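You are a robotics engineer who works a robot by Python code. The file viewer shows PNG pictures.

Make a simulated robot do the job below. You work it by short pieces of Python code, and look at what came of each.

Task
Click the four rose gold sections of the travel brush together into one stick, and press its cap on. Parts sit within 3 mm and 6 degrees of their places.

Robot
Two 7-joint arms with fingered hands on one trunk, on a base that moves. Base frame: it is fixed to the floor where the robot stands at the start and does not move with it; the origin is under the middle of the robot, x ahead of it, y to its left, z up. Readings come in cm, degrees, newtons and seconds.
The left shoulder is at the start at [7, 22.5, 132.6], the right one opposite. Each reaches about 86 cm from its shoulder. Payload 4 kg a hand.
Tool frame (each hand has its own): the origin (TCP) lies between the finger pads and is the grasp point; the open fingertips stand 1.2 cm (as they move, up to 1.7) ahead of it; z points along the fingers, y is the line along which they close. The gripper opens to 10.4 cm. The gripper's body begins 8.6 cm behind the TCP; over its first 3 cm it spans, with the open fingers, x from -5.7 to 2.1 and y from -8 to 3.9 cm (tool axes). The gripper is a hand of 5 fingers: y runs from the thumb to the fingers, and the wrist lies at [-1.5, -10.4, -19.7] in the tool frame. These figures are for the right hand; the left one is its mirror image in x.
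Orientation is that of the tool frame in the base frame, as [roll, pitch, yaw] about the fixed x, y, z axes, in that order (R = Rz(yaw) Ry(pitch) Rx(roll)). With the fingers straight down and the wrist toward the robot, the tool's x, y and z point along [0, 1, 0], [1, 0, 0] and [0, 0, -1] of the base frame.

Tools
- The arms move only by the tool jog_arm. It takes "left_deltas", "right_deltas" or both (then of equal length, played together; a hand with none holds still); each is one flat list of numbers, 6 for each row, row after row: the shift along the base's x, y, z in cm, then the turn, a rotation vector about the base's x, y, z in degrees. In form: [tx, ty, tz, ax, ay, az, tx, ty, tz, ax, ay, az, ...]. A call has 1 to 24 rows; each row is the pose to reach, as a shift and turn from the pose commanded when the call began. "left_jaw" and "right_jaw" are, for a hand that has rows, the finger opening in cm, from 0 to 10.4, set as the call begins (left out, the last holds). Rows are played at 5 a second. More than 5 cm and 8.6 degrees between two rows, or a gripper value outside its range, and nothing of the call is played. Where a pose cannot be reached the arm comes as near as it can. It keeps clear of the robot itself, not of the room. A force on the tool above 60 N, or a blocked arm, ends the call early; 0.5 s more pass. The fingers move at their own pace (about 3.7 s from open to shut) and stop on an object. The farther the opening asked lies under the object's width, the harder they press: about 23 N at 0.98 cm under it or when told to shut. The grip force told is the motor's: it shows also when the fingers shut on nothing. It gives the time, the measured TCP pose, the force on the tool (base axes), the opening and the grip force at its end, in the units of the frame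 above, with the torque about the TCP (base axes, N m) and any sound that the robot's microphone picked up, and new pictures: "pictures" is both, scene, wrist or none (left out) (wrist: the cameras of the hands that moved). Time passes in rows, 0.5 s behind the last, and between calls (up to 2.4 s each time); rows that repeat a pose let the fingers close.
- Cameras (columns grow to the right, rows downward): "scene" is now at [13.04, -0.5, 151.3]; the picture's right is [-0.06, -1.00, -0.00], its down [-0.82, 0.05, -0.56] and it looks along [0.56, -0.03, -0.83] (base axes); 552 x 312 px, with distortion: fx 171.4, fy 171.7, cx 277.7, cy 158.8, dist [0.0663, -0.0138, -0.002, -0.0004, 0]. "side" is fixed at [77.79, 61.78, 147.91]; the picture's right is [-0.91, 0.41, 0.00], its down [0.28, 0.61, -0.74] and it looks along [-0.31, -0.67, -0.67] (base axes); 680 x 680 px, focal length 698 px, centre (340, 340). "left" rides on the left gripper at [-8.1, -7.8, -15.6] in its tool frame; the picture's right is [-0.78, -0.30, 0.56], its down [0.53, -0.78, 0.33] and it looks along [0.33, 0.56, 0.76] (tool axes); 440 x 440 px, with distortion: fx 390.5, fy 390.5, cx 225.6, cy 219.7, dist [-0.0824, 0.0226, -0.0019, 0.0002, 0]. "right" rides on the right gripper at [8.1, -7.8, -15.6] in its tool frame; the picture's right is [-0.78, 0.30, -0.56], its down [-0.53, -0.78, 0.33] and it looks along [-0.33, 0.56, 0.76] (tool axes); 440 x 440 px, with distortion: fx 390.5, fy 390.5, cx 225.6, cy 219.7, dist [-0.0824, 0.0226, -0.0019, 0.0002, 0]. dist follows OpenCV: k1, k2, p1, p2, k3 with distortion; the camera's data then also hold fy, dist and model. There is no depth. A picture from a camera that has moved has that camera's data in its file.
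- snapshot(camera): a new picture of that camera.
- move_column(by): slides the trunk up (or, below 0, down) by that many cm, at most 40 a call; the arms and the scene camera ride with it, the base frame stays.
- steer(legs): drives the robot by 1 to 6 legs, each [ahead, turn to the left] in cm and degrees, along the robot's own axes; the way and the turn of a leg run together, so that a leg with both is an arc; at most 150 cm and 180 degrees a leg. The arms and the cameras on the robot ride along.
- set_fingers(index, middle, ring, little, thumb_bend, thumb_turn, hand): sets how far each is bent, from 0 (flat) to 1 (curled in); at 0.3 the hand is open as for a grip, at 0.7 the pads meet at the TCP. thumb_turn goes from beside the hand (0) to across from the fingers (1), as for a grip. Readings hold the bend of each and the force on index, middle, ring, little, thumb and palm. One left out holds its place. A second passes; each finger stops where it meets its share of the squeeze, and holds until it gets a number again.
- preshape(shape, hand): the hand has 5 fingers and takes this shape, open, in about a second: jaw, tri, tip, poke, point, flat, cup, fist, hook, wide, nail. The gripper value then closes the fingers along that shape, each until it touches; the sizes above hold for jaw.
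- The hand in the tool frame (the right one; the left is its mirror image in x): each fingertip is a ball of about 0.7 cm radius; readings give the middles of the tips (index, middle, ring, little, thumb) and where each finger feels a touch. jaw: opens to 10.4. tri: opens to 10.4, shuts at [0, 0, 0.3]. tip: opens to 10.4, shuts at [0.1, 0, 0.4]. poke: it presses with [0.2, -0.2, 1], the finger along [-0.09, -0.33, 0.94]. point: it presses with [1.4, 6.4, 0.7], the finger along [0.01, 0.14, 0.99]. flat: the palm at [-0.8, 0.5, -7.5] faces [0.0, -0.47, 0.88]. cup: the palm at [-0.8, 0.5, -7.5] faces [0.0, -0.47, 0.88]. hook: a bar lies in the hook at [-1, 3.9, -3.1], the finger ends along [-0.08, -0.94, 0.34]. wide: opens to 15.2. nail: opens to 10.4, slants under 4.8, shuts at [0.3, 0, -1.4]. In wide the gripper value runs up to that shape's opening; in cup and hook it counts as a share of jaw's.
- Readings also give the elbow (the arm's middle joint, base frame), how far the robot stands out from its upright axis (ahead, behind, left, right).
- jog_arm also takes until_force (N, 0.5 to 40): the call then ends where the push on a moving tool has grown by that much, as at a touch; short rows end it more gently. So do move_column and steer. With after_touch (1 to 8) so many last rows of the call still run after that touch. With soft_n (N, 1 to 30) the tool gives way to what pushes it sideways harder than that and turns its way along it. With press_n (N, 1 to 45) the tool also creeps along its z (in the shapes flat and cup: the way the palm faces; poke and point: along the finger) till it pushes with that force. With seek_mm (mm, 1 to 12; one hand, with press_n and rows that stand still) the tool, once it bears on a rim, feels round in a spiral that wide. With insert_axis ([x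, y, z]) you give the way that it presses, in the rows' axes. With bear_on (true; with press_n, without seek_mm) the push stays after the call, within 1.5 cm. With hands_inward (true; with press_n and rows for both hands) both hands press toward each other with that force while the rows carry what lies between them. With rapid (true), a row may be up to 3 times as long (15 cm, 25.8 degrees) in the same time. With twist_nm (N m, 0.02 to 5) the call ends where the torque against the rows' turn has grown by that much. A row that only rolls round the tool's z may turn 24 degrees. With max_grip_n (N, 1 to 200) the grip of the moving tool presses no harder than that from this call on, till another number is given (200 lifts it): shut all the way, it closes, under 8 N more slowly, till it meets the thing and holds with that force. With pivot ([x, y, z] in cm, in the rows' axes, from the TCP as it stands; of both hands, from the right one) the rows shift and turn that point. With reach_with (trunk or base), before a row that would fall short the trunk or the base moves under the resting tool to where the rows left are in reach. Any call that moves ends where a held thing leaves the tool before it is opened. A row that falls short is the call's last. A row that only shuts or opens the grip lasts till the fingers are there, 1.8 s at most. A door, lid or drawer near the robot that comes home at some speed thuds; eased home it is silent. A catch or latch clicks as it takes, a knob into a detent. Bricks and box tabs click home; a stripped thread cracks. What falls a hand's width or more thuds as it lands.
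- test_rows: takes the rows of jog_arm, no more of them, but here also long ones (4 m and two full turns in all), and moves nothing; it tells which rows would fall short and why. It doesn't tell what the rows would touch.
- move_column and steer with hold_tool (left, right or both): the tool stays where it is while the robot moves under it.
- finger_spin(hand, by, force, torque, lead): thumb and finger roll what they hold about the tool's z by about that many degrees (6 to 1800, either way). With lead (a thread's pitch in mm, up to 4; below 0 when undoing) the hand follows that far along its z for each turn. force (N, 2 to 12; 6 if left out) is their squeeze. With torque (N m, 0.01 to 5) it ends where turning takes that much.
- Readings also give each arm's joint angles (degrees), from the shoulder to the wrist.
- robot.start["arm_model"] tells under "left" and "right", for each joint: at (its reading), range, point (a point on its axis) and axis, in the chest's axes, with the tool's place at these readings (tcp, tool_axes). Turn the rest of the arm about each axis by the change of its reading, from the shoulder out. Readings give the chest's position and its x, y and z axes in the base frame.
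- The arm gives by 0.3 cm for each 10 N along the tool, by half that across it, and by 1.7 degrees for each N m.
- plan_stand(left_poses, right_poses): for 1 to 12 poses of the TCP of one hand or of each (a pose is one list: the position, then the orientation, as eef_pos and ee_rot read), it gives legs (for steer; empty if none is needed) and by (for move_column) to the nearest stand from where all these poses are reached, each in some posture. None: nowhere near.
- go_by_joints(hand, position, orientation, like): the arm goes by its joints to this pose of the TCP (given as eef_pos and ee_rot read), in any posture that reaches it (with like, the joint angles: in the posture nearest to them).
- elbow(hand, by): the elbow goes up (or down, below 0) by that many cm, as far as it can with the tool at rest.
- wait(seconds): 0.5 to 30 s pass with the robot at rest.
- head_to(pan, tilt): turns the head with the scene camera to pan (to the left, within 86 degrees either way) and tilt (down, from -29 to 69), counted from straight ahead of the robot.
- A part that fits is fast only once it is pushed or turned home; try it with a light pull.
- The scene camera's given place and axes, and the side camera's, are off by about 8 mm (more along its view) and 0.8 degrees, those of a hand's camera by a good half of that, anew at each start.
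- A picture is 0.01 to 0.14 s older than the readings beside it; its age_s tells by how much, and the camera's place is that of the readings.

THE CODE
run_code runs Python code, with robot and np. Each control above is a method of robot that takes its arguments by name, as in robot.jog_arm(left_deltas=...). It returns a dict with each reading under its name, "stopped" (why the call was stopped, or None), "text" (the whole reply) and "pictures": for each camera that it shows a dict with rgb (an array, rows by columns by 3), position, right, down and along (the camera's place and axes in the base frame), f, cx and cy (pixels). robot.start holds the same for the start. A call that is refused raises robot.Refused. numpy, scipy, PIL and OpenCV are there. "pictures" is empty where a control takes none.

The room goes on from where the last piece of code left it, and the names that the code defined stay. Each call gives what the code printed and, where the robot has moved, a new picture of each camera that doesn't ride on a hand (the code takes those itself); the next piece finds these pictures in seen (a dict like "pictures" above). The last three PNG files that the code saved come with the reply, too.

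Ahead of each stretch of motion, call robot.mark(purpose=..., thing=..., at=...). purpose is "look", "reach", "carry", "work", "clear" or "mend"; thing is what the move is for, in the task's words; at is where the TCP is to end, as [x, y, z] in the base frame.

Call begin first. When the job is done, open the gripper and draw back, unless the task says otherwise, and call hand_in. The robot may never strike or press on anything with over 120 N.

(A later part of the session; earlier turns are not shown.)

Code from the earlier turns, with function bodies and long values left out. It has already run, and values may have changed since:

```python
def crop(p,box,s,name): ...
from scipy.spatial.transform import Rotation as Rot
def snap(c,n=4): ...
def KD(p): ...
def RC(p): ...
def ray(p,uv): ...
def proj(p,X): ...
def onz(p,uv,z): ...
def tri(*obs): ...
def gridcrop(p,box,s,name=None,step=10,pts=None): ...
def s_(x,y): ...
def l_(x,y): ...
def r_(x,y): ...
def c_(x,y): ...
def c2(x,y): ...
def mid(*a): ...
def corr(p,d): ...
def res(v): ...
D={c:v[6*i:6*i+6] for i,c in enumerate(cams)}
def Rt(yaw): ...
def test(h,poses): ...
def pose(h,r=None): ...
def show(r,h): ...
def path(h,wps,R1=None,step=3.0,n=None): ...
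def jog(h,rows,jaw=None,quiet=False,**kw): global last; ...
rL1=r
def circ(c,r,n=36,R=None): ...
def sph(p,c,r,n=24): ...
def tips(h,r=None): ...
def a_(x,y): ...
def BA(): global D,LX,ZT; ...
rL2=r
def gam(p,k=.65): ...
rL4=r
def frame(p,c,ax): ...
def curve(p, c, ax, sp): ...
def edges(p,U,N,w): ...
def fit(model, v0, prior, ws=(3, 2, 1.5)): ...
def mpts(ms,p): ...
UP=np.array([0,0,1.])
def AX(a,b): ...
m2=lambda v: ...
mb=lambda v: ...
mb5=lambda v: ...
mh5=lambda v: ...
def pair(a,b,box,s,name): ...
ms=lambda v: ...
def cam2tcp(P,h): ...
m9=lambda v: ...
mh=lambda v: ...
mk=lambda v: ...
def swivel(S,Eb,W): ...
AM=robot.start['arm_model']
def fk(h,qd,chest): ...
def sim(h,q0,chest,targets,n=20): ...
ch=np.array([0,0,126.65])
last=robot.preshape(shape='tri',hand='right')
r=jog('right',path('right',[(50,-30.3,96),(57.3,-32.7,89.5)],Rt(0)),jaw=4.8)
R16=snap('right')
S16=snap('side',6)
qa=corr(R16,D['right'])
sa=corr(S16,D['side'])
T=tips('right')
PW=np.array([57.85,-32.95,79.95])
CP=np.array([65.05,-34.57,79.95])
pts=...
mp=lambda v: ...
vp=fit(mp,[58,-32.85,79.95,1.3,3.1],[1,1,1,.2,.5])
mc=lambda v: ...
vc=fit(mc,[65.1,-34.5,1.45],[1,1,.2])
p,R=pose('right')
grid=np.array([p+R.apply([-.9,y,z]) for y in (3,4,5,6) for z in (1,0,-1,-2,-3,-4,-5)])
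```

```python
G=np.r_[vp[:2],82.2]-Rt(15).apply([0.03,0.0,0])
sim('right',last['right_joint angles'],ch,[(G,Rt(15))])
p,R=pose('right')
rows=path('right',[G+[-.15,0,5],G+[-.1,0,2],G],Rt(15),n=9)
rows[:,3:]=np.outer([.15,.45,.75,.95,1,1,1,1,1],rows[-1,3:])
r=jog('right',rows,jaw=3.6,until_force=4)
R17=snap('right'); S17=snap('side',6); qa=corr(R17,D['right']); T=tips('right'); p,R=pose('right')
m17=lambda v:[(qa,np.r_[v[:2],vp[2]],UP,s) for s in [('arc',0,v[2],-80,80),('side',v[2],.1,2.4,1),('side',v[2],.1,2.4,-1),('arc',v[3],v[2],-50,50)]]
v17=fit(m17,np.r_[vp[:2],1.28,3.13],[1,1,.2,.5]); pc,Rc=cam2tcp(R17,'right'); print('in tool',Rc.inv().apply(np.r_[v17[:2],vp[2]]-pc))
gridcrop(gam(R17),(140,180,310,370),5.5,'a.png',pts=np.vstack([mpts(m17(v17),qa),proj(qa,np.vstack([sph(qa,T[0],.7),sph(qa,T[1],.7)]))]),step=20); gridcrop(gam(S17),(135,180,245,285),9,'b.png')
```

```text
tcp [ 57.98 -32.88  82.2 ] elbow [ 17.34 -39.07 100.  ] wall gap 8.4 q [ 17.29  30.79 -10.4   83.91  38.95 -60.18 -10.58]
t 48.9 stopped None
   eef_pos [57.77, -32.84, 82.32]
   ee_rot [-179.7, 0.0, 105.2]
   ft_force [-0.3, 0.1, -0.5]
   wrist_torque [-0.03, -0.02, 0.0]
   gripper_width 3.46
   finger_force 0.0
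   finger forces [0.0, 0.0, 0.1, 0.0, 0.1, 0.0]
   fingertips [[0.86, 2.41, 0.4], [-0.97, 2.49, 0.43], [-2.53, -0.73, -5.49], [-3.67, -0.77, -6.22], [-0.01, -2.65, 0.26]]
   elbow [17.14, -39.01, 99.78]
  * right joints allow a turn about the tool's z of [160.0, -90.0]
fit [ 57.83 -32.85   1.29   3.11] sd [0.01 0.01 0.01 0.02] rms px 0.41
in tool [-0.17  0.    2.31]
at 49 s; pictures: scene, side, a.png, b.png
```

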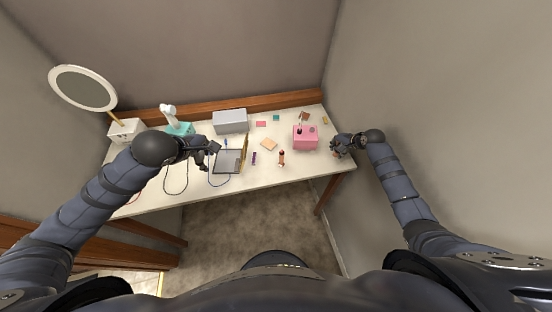

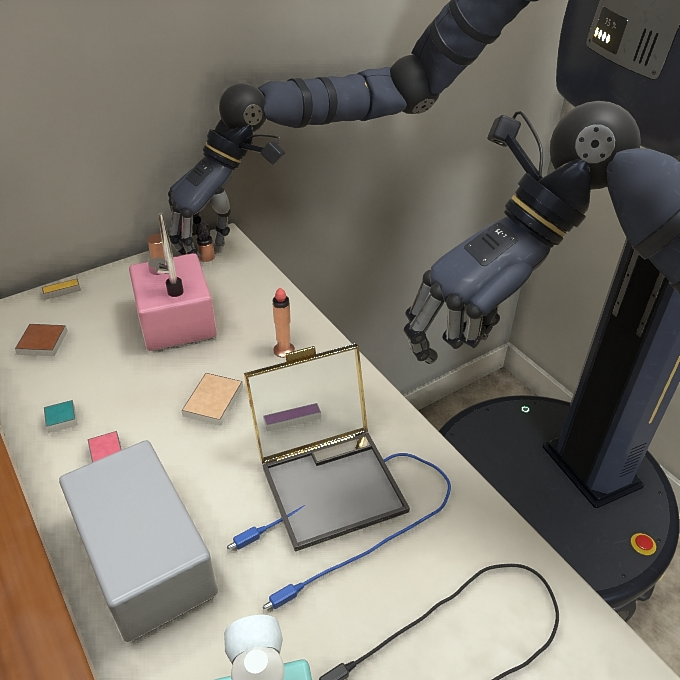

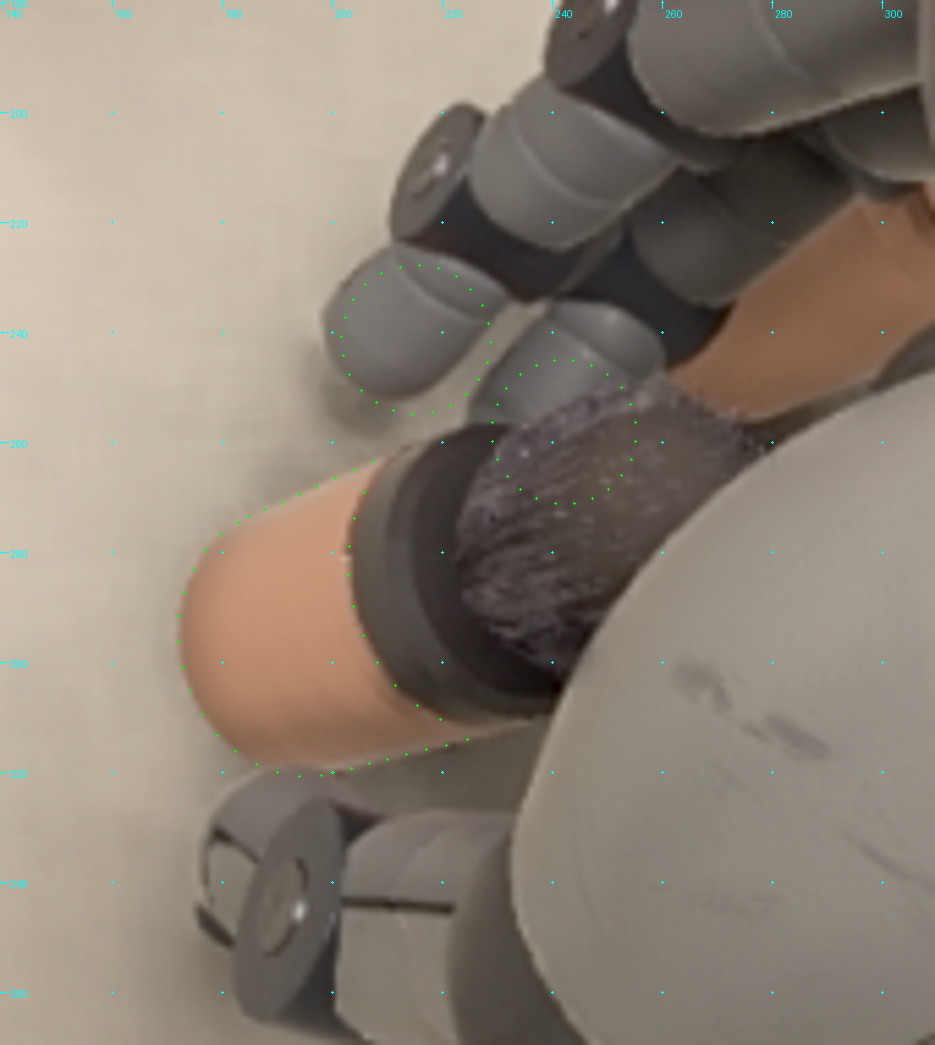

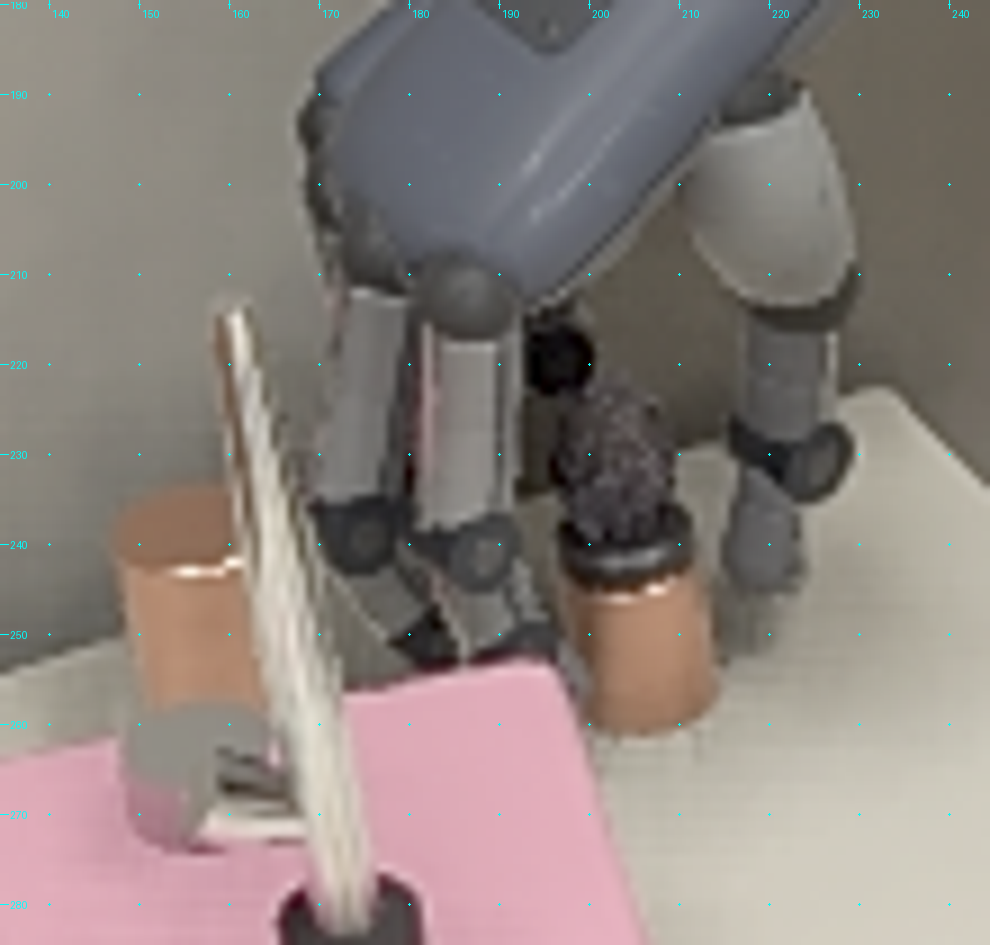

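```python
r=jog('right',[[0.02,-.1,-.12,0,0,0]]*5,jaw=0,max_grip_n=13)
ff=r['right_finger forces']
if min(ff[0],ff[1],ff[4])>1:
    R18=snap('right')
    p,R=pose('right'); H=np.array([54.5,-6.65,93.8])-Rt(15).apply([-.05,-.15,0])
    robot.mark(purpose='carry',thing='fourth brush section (powder brush)',at=(H-[0,0,3]).tolist())
    r=jog('right',path('right',[p+[-.2,.2,3],(55.5,-28,91),(54,-16,95),H+[0,-2,.7],H],Rt(15),n=17))
    R19=snap('right'); S19=snap('side',6); qa=corr(R19,D['right']); sa=corr(S19,D['side'])
    pc,Rc=cam2tcp(R19,'right')
    mh=lambda v:[(qa,v[:3],AX(*v[3:5]),s) for s in [('arc',0,1.29,-80,45),('arc',3.12,1.29,-50,50)]]+[(sa,v[:3],AX(*v[3:5]),s) for s in [('arc',0,1.29,-55,90)]]
    vh=fit(mh,np.r_[pc+Rc.apply([-.05,-.15,2.2]),0,0],[1,1,1,5,5],ws=(4,3,2,1.5))
    mk=lambda v:[(qa,v[:3],UP,s) for s in [('arc',0,1.15,-60,60),('side',1.15,-2.9,-.4,1),('side',1.15,-2.9,-.4,-1)]]+[(sa,v[:3],UP,s) for s in [('arc',0,1.15,-60,60),('side',1.15,-2.9,-.2,1),('side',1.15,-2.9,-.2,-1)]]
    vk=fit(mk,[54.5,-6.65,88.5],[1,1,1])
    gridcrop(gam(R19),(90,230,290,370),5.5,'a.png',pts=mpts(mh(vh)+mk(vk),qa)); gridcrop(gam(S19),(250,250,315,365),9,'b.png',pts=mpts(mh(vh)+mk(vk),sa))
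```

```text
t 50.3 stopped None
   eef_pos [57.81, -32.84, 82.26]
   ee_rot [-179.8, 0.1, 105.2]
   ft_force [0.2, -0.1, -0.2]
   wrist_torque [0.04, -0.01, 0.02]
   gripper_width 1.78
   finger_force 13.0
   finger forces [6.2, 6.6, 0.0, 0.0, 12.3, 0.0]
   fingertips [[0.96, 1.28, 0.43], [-0.87, 1.54, 0.3], [-2.56, -0.76, -5.99], [-3.7, -0.84, -6.55], [0.06, -1.77, 0.27]]
   elbow [17.14, -39.01, 99.78]
  * left_mean force [-0.1, -0.05, 0.1]
  * right_mean force [-0.1, 0.03, -0.04]
  * right_touch [[0.53, 1.02, 0.36], [-0.75, 1.12, 0.33], None, None, [-0.12, -1.36, 0.3]]
  * right joints allow a turn about the tool's z of [160.0, -90.0]
t 54.2 stopped None
   eef_pos [54.56, -6.79, 93.77]
   ee_rot [179.7, 0.0, 105.2]
   ft_force [-0.6, -0.6, -0.3]
   wrist_torque [-0.03, -0.02, 0.04]
   gripper_width 1.62
   finger_force 13.7
   finger forces [6.0, 6.6, 0.0, 0.1, 12.2, 0.0]
   fingertips [[0.93, 1.23, 0.53], [-0.88, 1.55, 0.4], [-2.5, -0.51, -6.45], [-3.79, -0.63, -7.14], [0.06, -1.77, 0.27]]
   elbow [24.06, -28.89, 98.93]
  * right_touch [[0.55, 0.94, 0.37], [-0.89, 1.08, 0.34], None, None, [-0.07, -1.28, 0.3]]
  * right joints allow a turn about the tool's z of [70.0, -200.0]
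fit [54.61 -6.67 91.8  -0.41  1.68] sd [0.03 0.02 0.07 0.36 0.33] rms px 0.82
fit [54.5  -6.48 88.71] sd [0.01 0.01 0.03] rms px 0.53
at 54 s; pictures: scene, side, a.png, b.png
```

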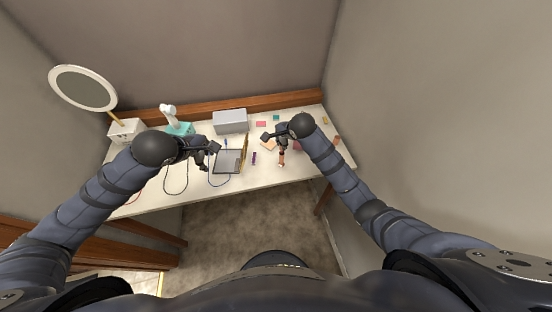

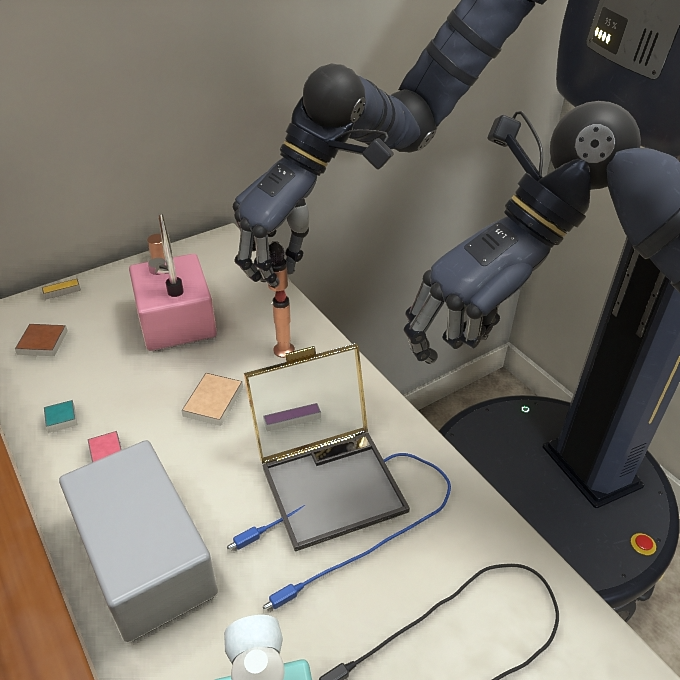

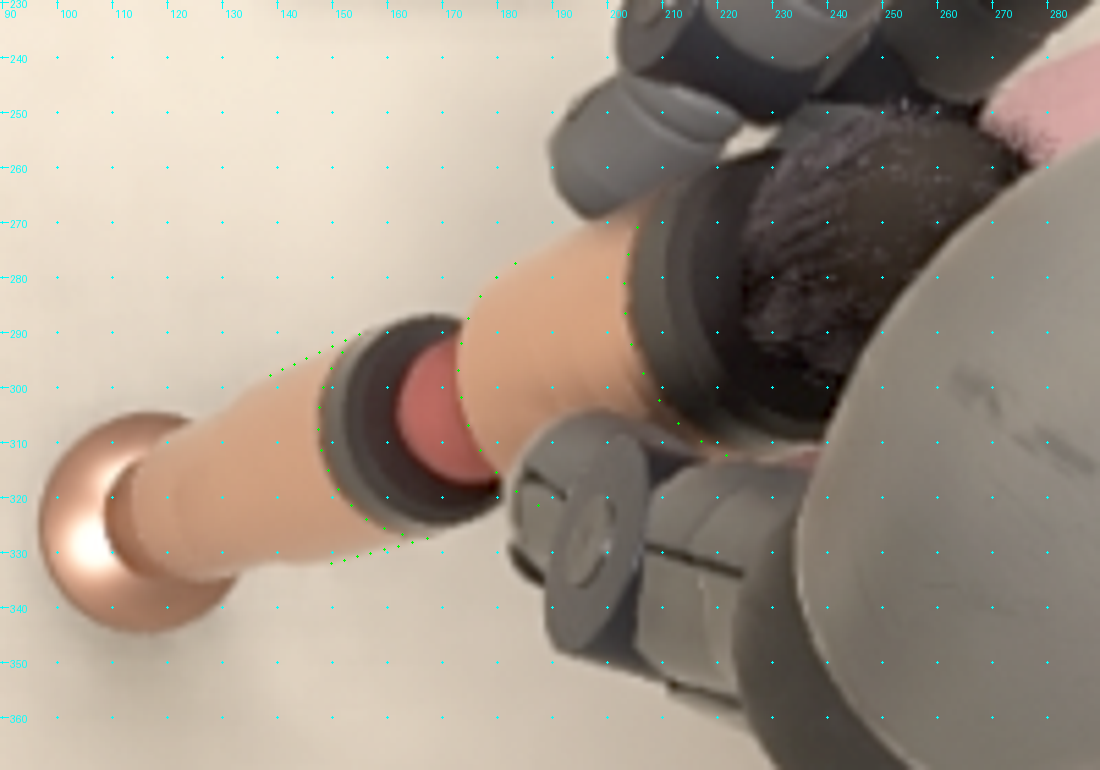

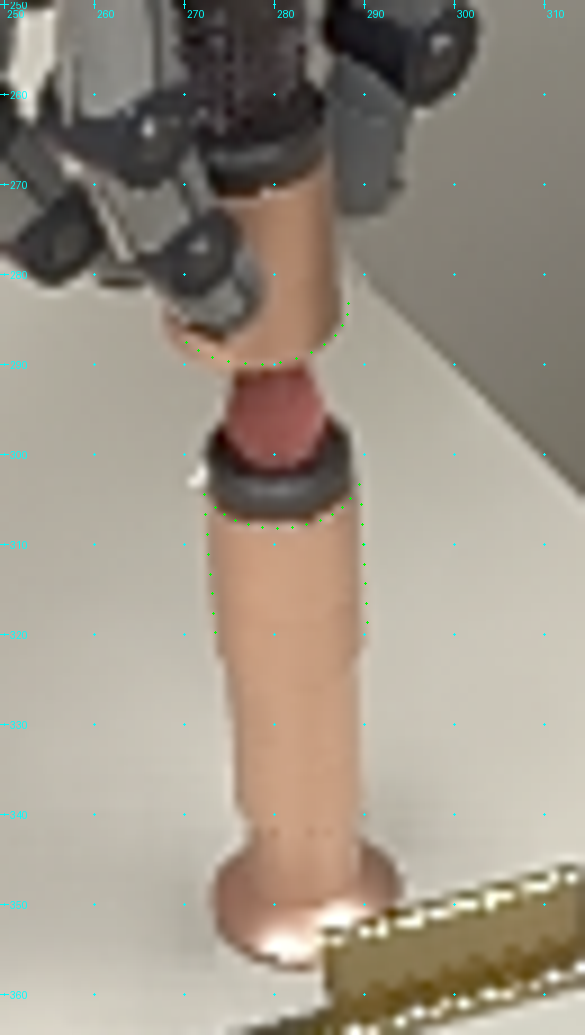

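```python
mh=lambda v:[(qa,v[:3],AX(*v[3:5]),s) for s in [('arc',0,1.29,-80,35),('side',1.29,.1,1.2,-1),('arc',3.12,1.29,-50,30)]]+[(sa,v[:3],AX(*v[3:5]),s) for s in [('arc',0,1.28,-60,90),('side',1.28,.1,.8,1),('arc',3.12,1.28,-15,50)]]
vh=fit(mh,[54.75,-6.75,91.6,-1,1.5],[1,1,1,5,5],ws=(1.2,1,1))
vk=fit(mk,[54.5,-6.55,88.6],[1,1,1],ws=(1.5,1,1))
print(pc,Rc.as_euler('xyz',degrees=True))
for nm,m,v,z in (('held',mh,vh,pc[2]-2.2),('stack',mk,vk,88.55)):
    for P_ in (qa,sa):
        v0=v.copy(); d=v[:3]-P_['position']; v0[:3]=v[:3]+d*(z-v[2])/d[2]
        print(nm,end=' '); fit(lambda v:[x for x in m(v) if x[0] is P_],v0,[1,1,.001,5,5][:len(v)],ws=(1.2,1))
gridcrop(gam(R19),(130,240,250,345),8,'a.png',pts=mpts(mh(vh)+mk(vk),qa)); gridcrop(gam(S19),(258,255,302,330),14,'b.png',pts=mpts(mh(vh)+mk(vk),sa))
C19=snap('scene',8); gridcrop(C19,(262,130,302,172),22,'c.png',pts=proj(corr(C19,D['scene']),np.vstack([circ(vh[:3],1.29,12),circ(vk,1.15,12),circ(vk-[0,0,8.6],1.5,12)])))
```

```text
fit [54.66 -6.71 91.67  0.33  1.71] sd [0.01 0.01 0.02 0.32 0.3 ] rms px 0.36
fit [54.5  -6.48 88.71] sd [0.01 0.01 0.03] rms px 0.44
[54.75 -6.45 93.82] [179.54  -0.16 105.05]
held fit [54.68 -6.72 91.62  0.72  1.93] sd [0.01 0.01 0.   0.34 0.32] rms px 0.29
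held fit [54.68 -6.74 91.62  0.1   0.05] sd [0.03 0.04 0.   1.21 0.79] rms px 0.23
stack fit [54.55 -6.51 88.55] sd [0.01 0.01 0.  ] rms px 0.35
stack fit [54.44 -6.76 88.55] sd [0.02 0.03 0.  ] rms px 0.27
at 54 s; pictures: a.png, b.png, c.png
```

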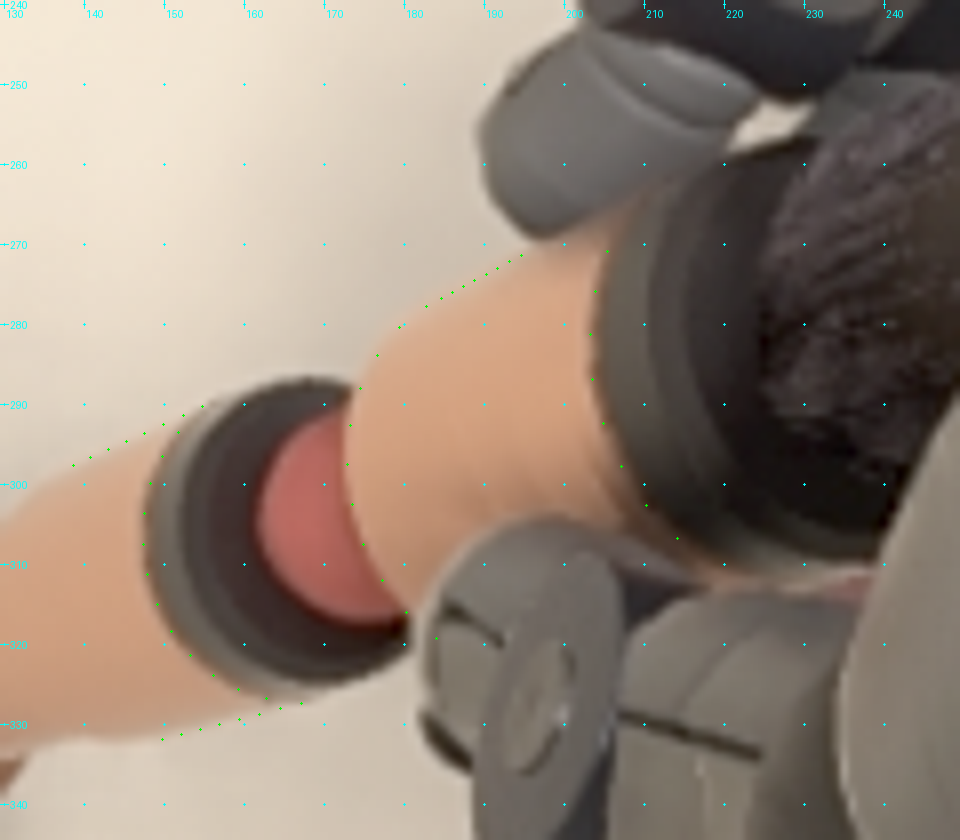

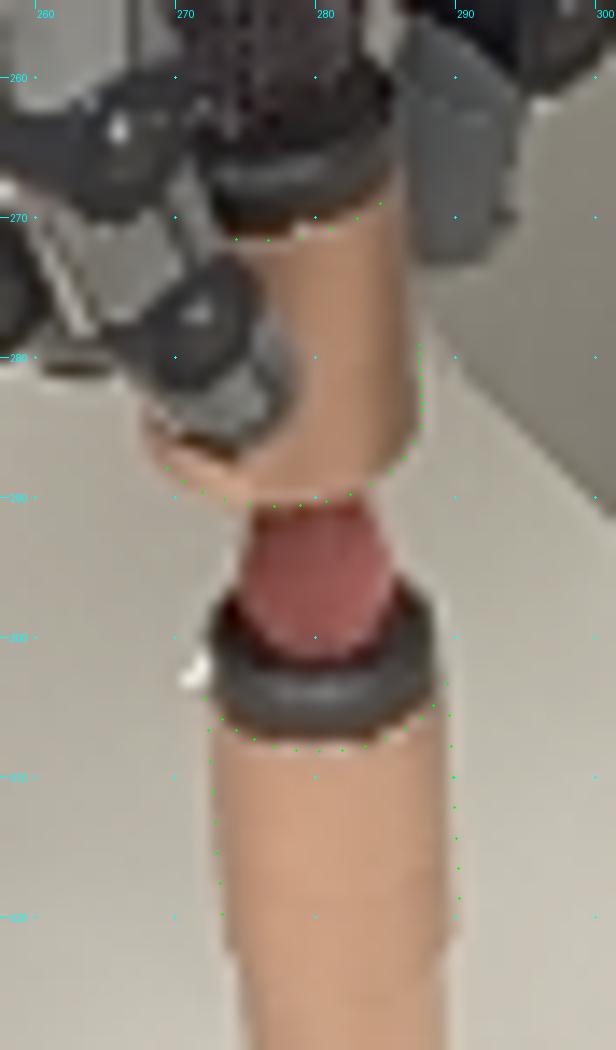

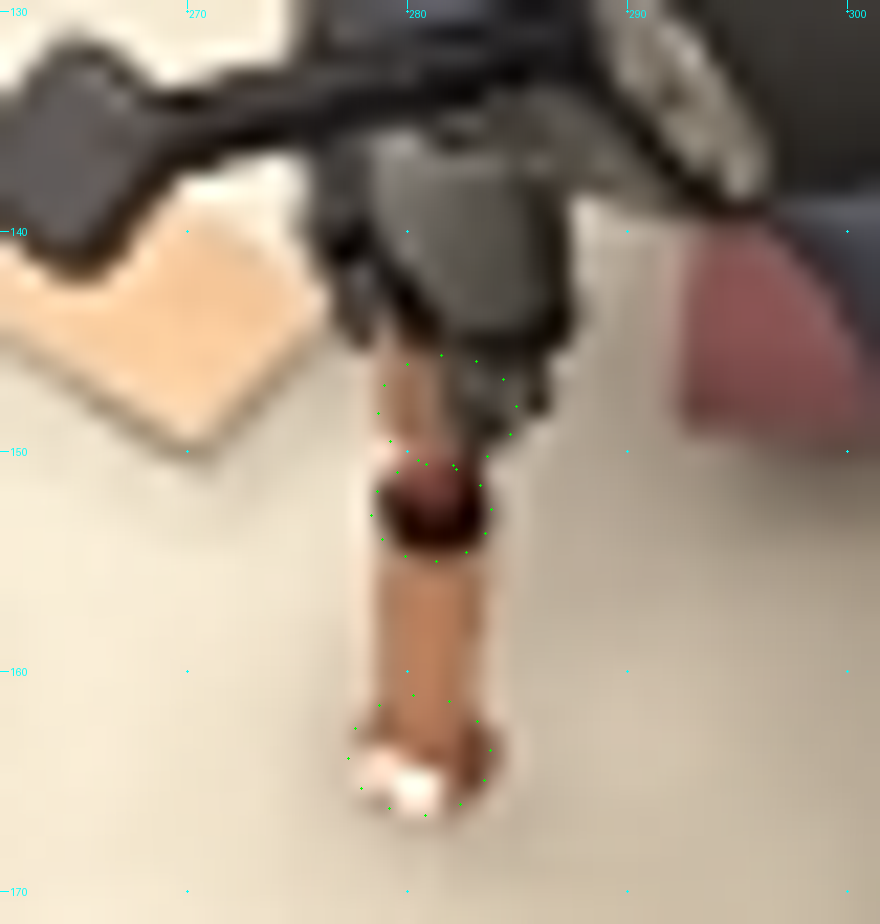

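```python
d=np.array([-.18,.13,-1.9]); rv=np.array([1.0,-.3,0])
r=jog('right',[np.r_[d[:2]*a,d[2]*b,rv*a] for a,b in [(.8,.25),(1,.65),(1,1)]],pivot=[0,0,-2.2],until_force=3)
R20=snap('right'); S20=snap('side',6); qa=corr(R20,D['right']); sa=corr(S20,D['side'])
vh=fit(mh,np.r_[vh[:3]+d,0,.5],[1,1,1,5,5],ws=(3,2,1.2,1))
vk=fit(mk,vk,[1,1,1],ws=(3,2,1.2,1)); pc,Rc=cam2tcp(R20,'right'); print(pc)
def each(zs):
    for nm,m,v,z in (('held',mh,vh,zs[0]),('stack',mk,vk,zs[1])):
        for P_ in (qa,sa):
            v0=v.copy(); d=v[:3]-P_['position']; v0[:3]=v[:3]+d*(z-v[2])/d[2]
            print(nm,end=' '); fit(lambda v:[x for x in m(v) if x[0] is P_],v0,[1,1,.001,5,5][:len(v)],ws=(1.2,1))
each((pc[2]-2.2,88.55))
gridcrop(gam(R20),(130,240,250,345),8,'a.png',pts=mpts(mh(vh)+mk(vk),qa)); gridcrop(gam(S20),(258,260,302,335),14,'b.png',pts=mpts(mh(vh)+mk(vk),sa))
```

```text
t 55.4 stopped None
   eef_pos [54.39, -6.72, 92.01]
   ee_rot [179.5, -0.9, 104.8]
   ft_force [0.2, -0.4, 0.1]
   wrist_torque [-0.03, -0.02, 0.01]
   gripper_width 1.62
   finger_force 13.0
   finger forces [6.0, 6.8, 0.0, 0.0, 12.2, 0.0]
   fingertips [[0.93, 1.23, 0.53], [-0.88, 1.55, 0.4], [-2.5, -0.51, -6.45], [-3.79, -0.63, -7.14], [0.06, -1.77, 0.27]]
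   elbow [22.76, -29.18, 98.46]
  * right_touch [[0.48, 0.86, 0.35], [-0.85, 1.07, 0.42], None, None, [-0.07, -1.2, 0.25]]
  * right joints allow a turn about the tool's z of [70.0, -200.0]
fit [54.43 -6.64 89.65  0.36  0.97] sd [0.02 0.01 0.02 0.35 0.35] rms px 0.51
fit [54.49 -6.49 88.64] sd [0.01 0.01 0.03] rms px 0.47
[54.48 -6.38 91.88]
held fit [54.39 -6.64 89.68  1.    1.34] sd [0.02 0.01 0.   0.35 0.3 ] rms px 0.34
held fit [54.51 -6.56 89.68 -0.86 -2.53] sd [0.03 0.04 0.   1.28 0.84] rms px 0.23
stack fit [54.52 -6.5  88.55] sd [0.01 0.01 0.  ] rms px 0.39
stack fit [54.45 -6.72 88.55] sd [0.02 0.03 0.  ] rms px 0.27
at 55 s; pictures: scene, side, a.png, b.png
```

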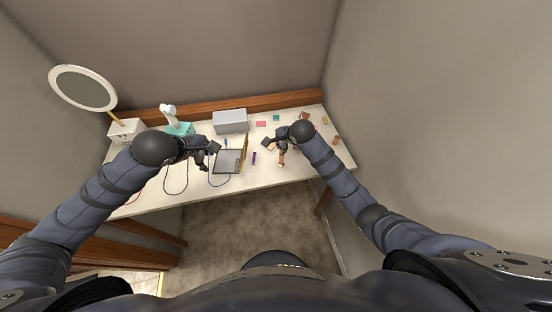

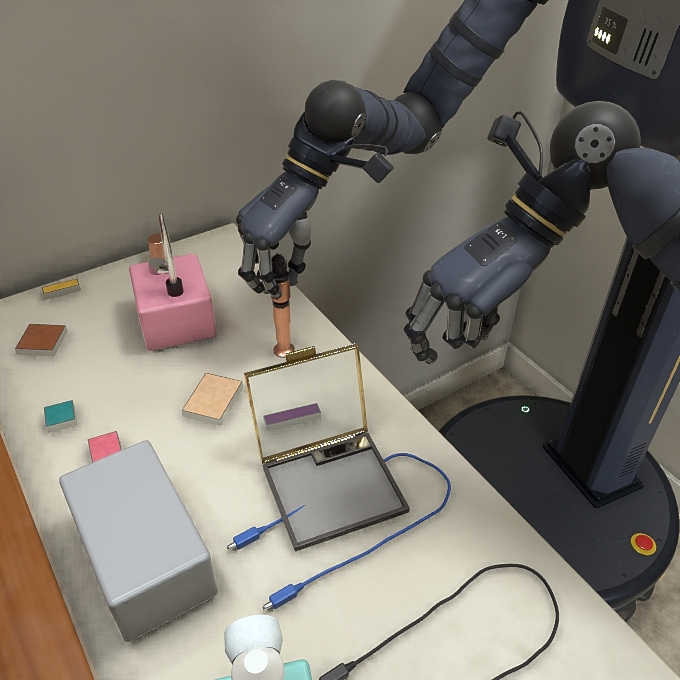

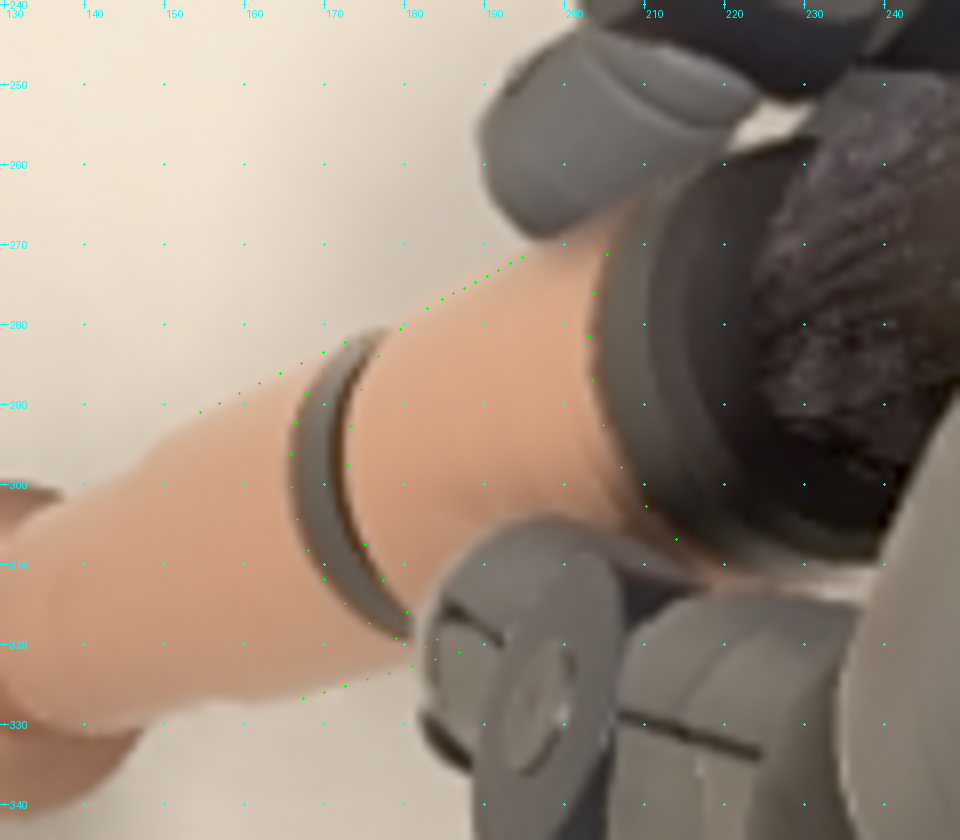

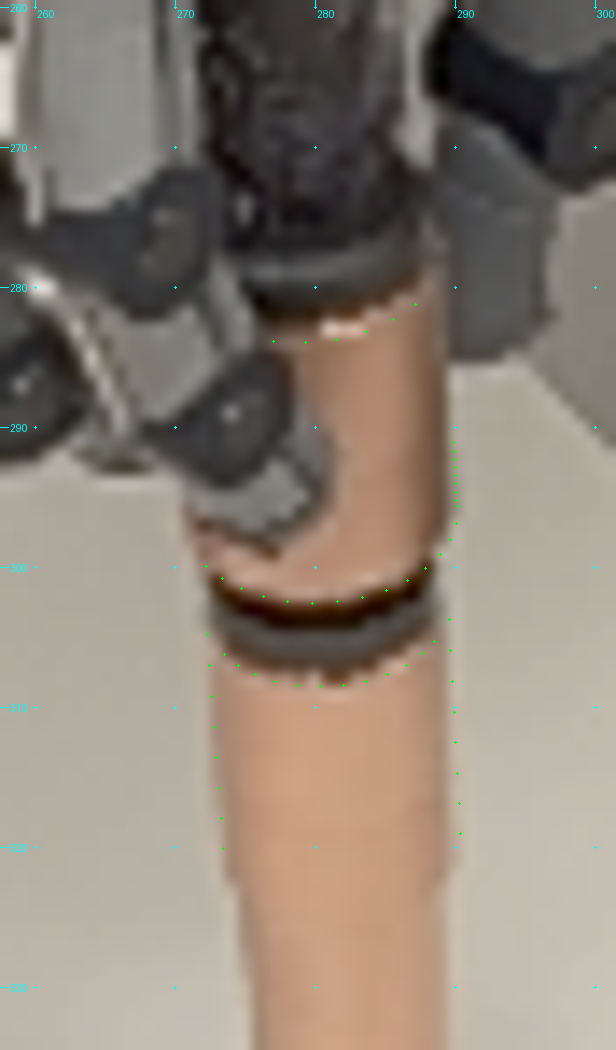

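```python
p,R=pose('right')
robot.mark(purpose='work',thing='click fourth section onto the stick',at=(p+[.06,.13,-1.2]).tolist())
r=jog('right',[[.06,.13,-z,0,0,0] for z in (.15,.4,.6,.8,.95,1.1,1.25,1.4,1.55)],until_force=10)
R21=snap('right'); S21=snap('side',6)
gridcrop(gam(R21),(100,240,250,350),7,'a.png'); gridcrop(gam(S21),(255,260,310,365),10,'b.png')
```

```text
t 57.3 stopped None
   eef_pos [54.5, -6.35, 90.77]
   ee_rot [179.2, -0.9, 104.8]
   ft_force [-0.6, -0.3, 6.3]
   wrist_torque [-0.04, 0.02, -0.03]
   gripper_width 1.62
   finger_force 12.9
   finger forces [6.3, 7.2, 0.0, 0.0, 13.1, 0.1]
   fingertips [[0.93, 1.23, 0.53], [-0.88, 1.55, 0.4], [-2.5, -0.51, -6.45], [-3.79, -0.63, -7.14], [0.06, -1.77, 0.27]]
   elbow [22.52, -28.79, 98.07]
  * right_touch [[0.48, 0.89, 0.48], [-0.83, 1.15, 0.41], None, None, [-0.12, -1.28, 0.28]]
  * right joints allow a turn about the tool's z of [60.0, -200.0]
  * heard snap
at 57 s; pictures: scene, side, a.png, b.png
```

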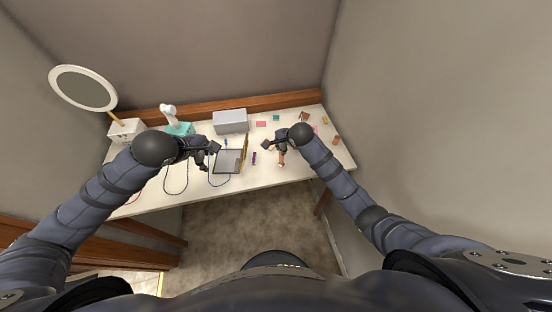

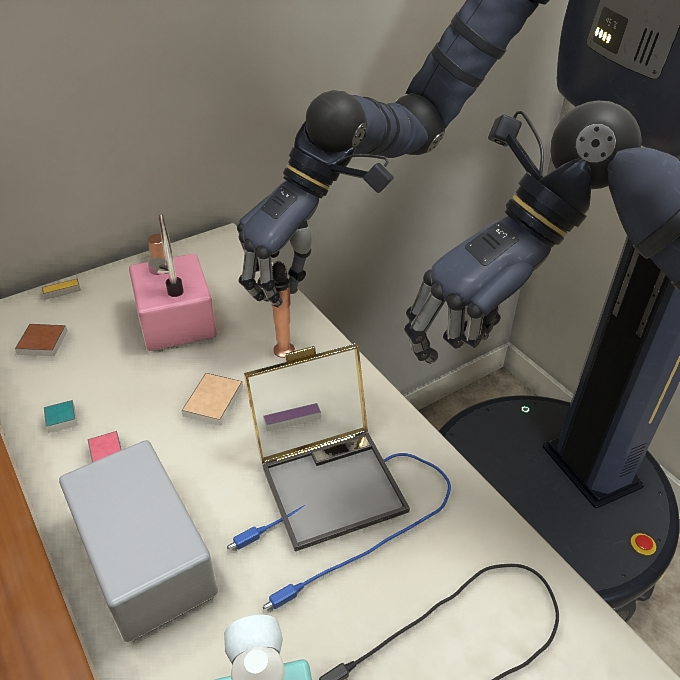

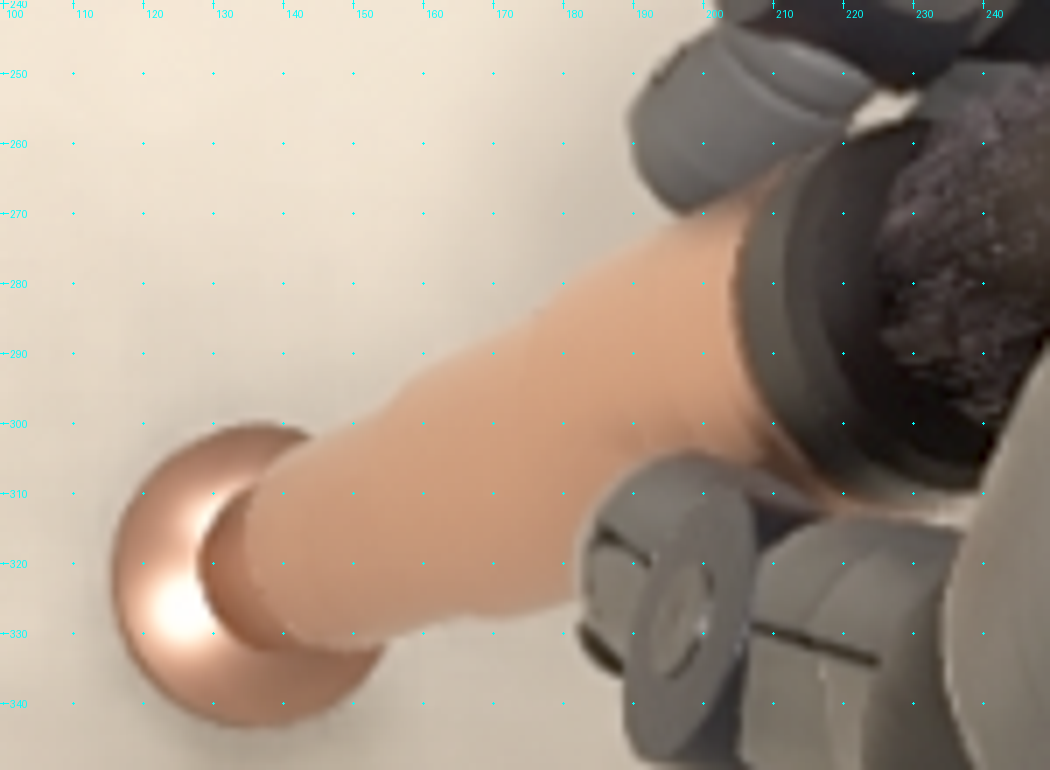

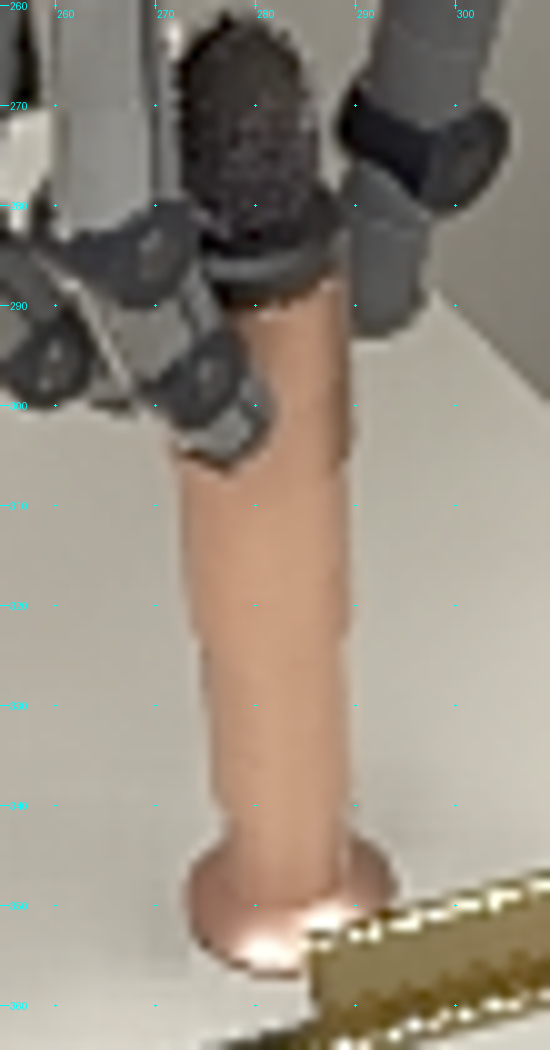

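```python
p,R=pose('right')
robot.mark(purpose='work',thing='light pull on the clicked section',at=(p+[0,0,.35]).tolist())
r=jog('right',[[0,0,.35,0,0,0],[0,0,.65,0,0,0]],until_force=9)
R22=snap('right'); S22=snap('side',6)
pair(R21,R22,(100,250,250,350),5,'a.png'); pair(S21,S22,(260,260,310,365),9,'b.png')
def Rlean(yaw,lean):
    return Rot.from_rotvec(-lean*np.array([np.cos(np.radians(yaw)),np.sin(np.radians(yaw)),0]),degrees=True)*Rt(yaw)
CP=np.array([65.12,-34.6,79.9])
hull=np.array([[-5.8,2,-7.5],[-5.8,-3,-11],[-5.3,3.2,-4],[-4.5,3.5,-3.3],[-3.5,4.2,-3],[-1.7,6,-3.4],[-5.6,-10.4,-19.7]])
for yaw,lean in [(0,0),(8,0),(0,6),(0,10),(8,10)]:
    X=CP+[0,0,2.9]+Rlean(yaw,lean).apply(hull); print(yaw,lean,'gap to baseboard plane',(X[:,1]+49-.145*X[:,0])*.99)
sim('right',last['right_joint angles'],ch,[((54,-10,98),Rt(15)),((56,-28,96),Rlean(6,6)),(CP+[0,0,8],Rlean(4,10)),(CP+[0,0,2.9],Rlean(4,10))])
```

```text
t 58.3 stopped None
   eef_pos [54.51, -6.48, 91.0]
   ee_rot [179.4, -0.9, 104.8]
   ft_force [0.1, -0.5, 0.5]
   wrist_torque [-0.01, 0.01, 0.0]
   gripper_width 1.62
   finger_force 12.9
   finger forces [6.3, 6.6, 0.0, 0.0, 12.2, 0.0]
   fingertips [[0.93, 1.23, 0.53], [-0.88, 1.55, 0.4], [-2.5, -0.51, -6.45], [-3.79, -0.63, -7.14], [0.06, -1.77, 0.27]]
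   elbow [22.2, -29.1, 98.19]
  * right_touch [[0.55, 0.92, 0.42], [-0.79, 1.1, 0.34], None, None, [-0.12, -1.27, 0.32]]
  * right joints allow a turn about the tool's z of [70.0, -200.0]
0 0 gap to baseboard plane [-1.12 -0.4  -0.8  -0.05  0.84  2.36  0.86]
8 0 gap to baseboard plane [-0.9  -0.88 -0.41  0.39  1.39  3.18 -0.65]
0 6 gap to baseboard plane [-0.31  0.77 -0.36  0.32  1.17  2.72  2.93]
0 10 gap to baseboard plane [ 0.26  1.57 -0.03  0.59  1.41  2.97  4.33]
8 10 gap to baseboard plane [0.49 1.12 0.37 1.03 1.96 3.8  2.86]
  tcp [ 54. -10.  98.] elbow [ 24.83 -30.73 100.08] wall gap 15.7 q [ 30.76  16.15 -29.35 111.72  18.98 -93.86  21.9 ]
  tcp [ 56. -28.  96.] elbow [ 20.2  -39.75 101.75] wall gap 7.3 q [ 24.04  32.46 -15.76 108.83  25.13 -85.89  14.72]
  tcp [ 65.12 -34.6   87.9 ] elbow [ 24.17 -37.86 102.96] wall gap 8.6 q [ 32.25  28.89 -19.31  77.58  21.94 -65.65   4.7 ]
  tcp [ 65.12 -34.6   82.8 ] elbow [ 23.69 -36.79 101.97] wall gap 9.8 q [ 30.47  26.86 -20.26  70.9   20.34 -57.82   4.16]
at 58 s; pictures: scene, side, a.png, b.png
```

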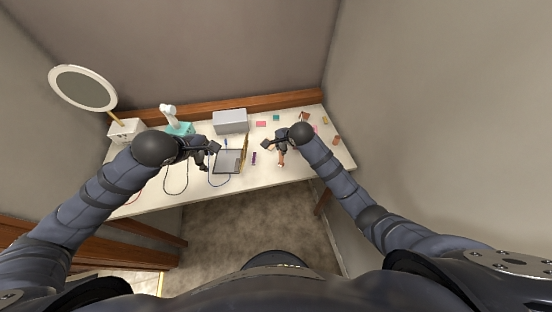

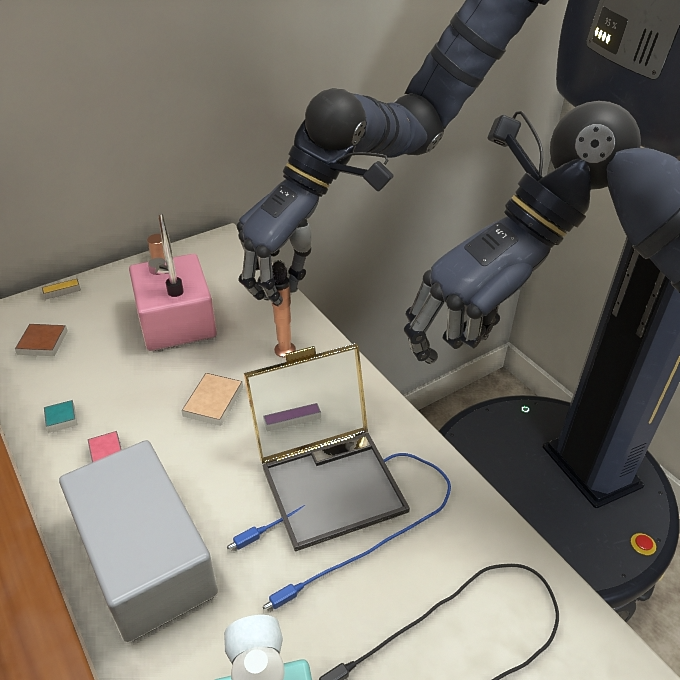

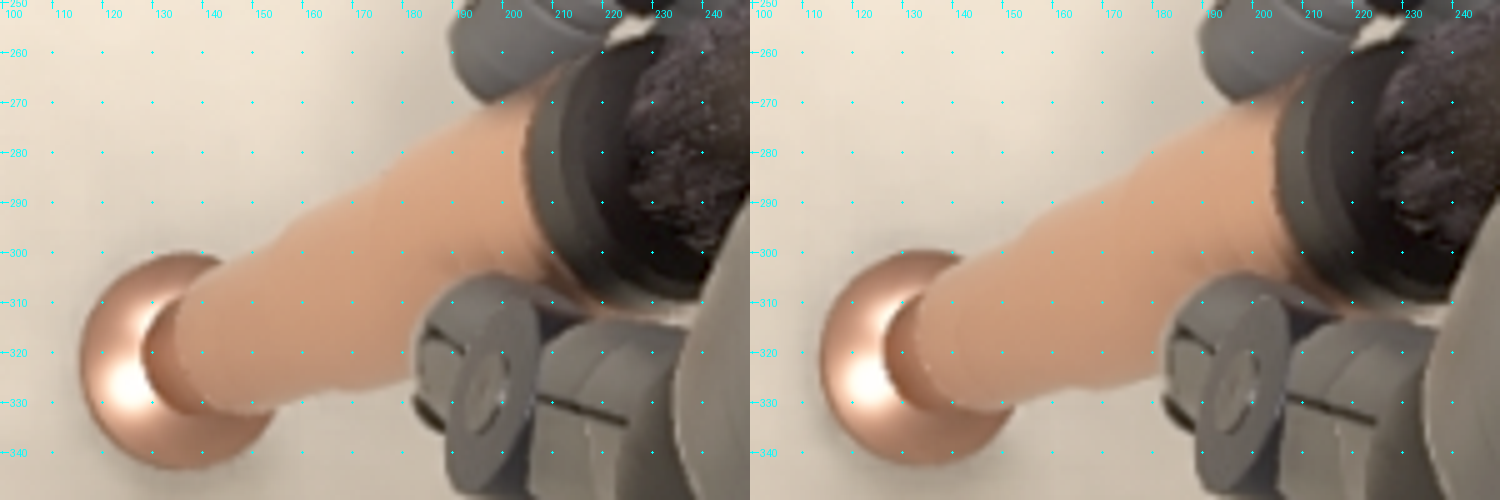

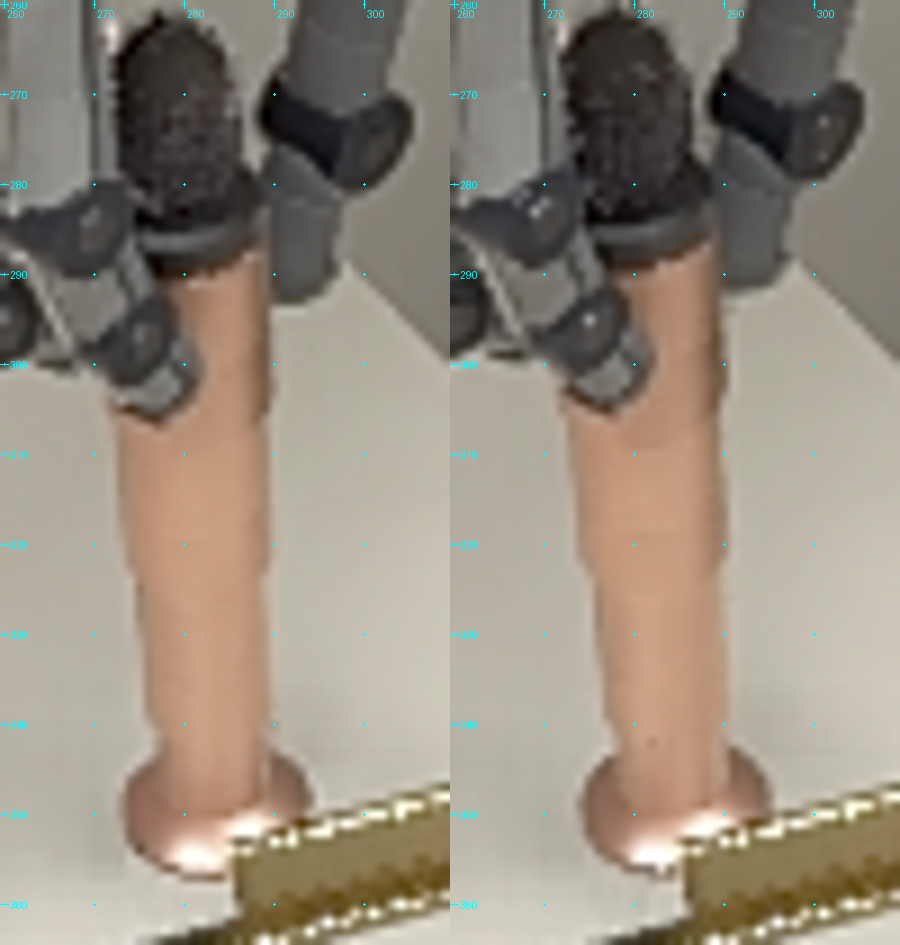

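```python
r=jog('right',[[0,0,-.18,0,0,0],[-.06,.04,-.32,0,0,0]],until_force=3,quiet=True); print(r['right_eef_pos'],r['right_ft_force'],r['stopped'])
p,R=pose('right')
robot.mark(purpose='clear',thing='fourth brush section (powder brush)',at=(p+[.6,-3,6]).tolist())
r=jog('right',[[0,0,0,0,0,0]],jaw=4.8,quiet=True); print(r['time'],r['right_gripper_width'],r.get('heard'))
robot.mark(purpose='reach',thing='cap',at=(CP+[0,0,2.9]).tolist())
r=jog('right',path('right',[p+[.1,-.3,2.5],p+[.6,-3,6],(55,-18,96.5),(59.5,-29,93),CP+[-.5,.9,8]],Rlean(8,10),n=18))
print(r['stands out'])
R23=snap('right'); S23=snap('side',6); C23=snap('scene',6); qa=corr(R23,D['right']); sa=corr(S23,D['side']); T=tips('right')
mc=lambda v:[(qa,np.r_[v[:2],79.9],UP,s) for s in [('arc',0,v[2],-80,80),('side',v[2],.1,4,1),('side',v[2],.1,4,-1),('arc',v[3],v[2]-.04,100,260)]]
vc=fit(mc,[65.1,-34.6,1.42,4.55],[1,1,.2,.5]); print(cam2tcp(R23,'right')[0])
gridcrop(gam(R23),(120,180,320,380),5,'a.png',pts=np.vstack([mpts(mc(vc),qa),proj(qa,np.vstack([sph(qa,T[0],.7),sph(qa,T[1],.7)]))]),step=20); gridcrop(gam(S23),(250,240,315,365),8,'b.png'); gridcrop(gam(C23),(300,90,400,180),9,'c.png')
```

```text
[54.47, -6.3, 90.94] [0.6, 0.2, 2.7] None
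60.6 4.72 None
t 64.7 stopped None
   eef_pos [64.31, -33.78, 87.91]
   ee_rot [179.9, 10.1, 97.8]
   ft_force [0.9, 0.7, -0.5]
   wrist_torque [0.0, 0.0, -0.01]
   gripper_width 4.72
   finger_force 0.1
   finger forces [0.0, 0.1, 0.0, 0.1, 0.0, 0.0]
   fingertips [[0.9, 3.15, 0.37], [-0.79, 3.12, 0.37], [-2.56, -0.74, -5.53], [-3.56, -0.82, -6.26], [0.0, -3.25, 0.29]]
   elbow [23.36, -38.33, 102.59]
  * right joints allow a turn about the tool's z of [120.0, -80.0]
[71.0, 27.0, 52.4, 45.5]
fit [ 65.18 -34.75   1.43   4.64] sd [0.01 0.01 0.01 0.03] rms px 0.31
[ 64.53 -33.74  87.86]
at 65 s; pictures: scene, side, a.png, b.png, c.png
```

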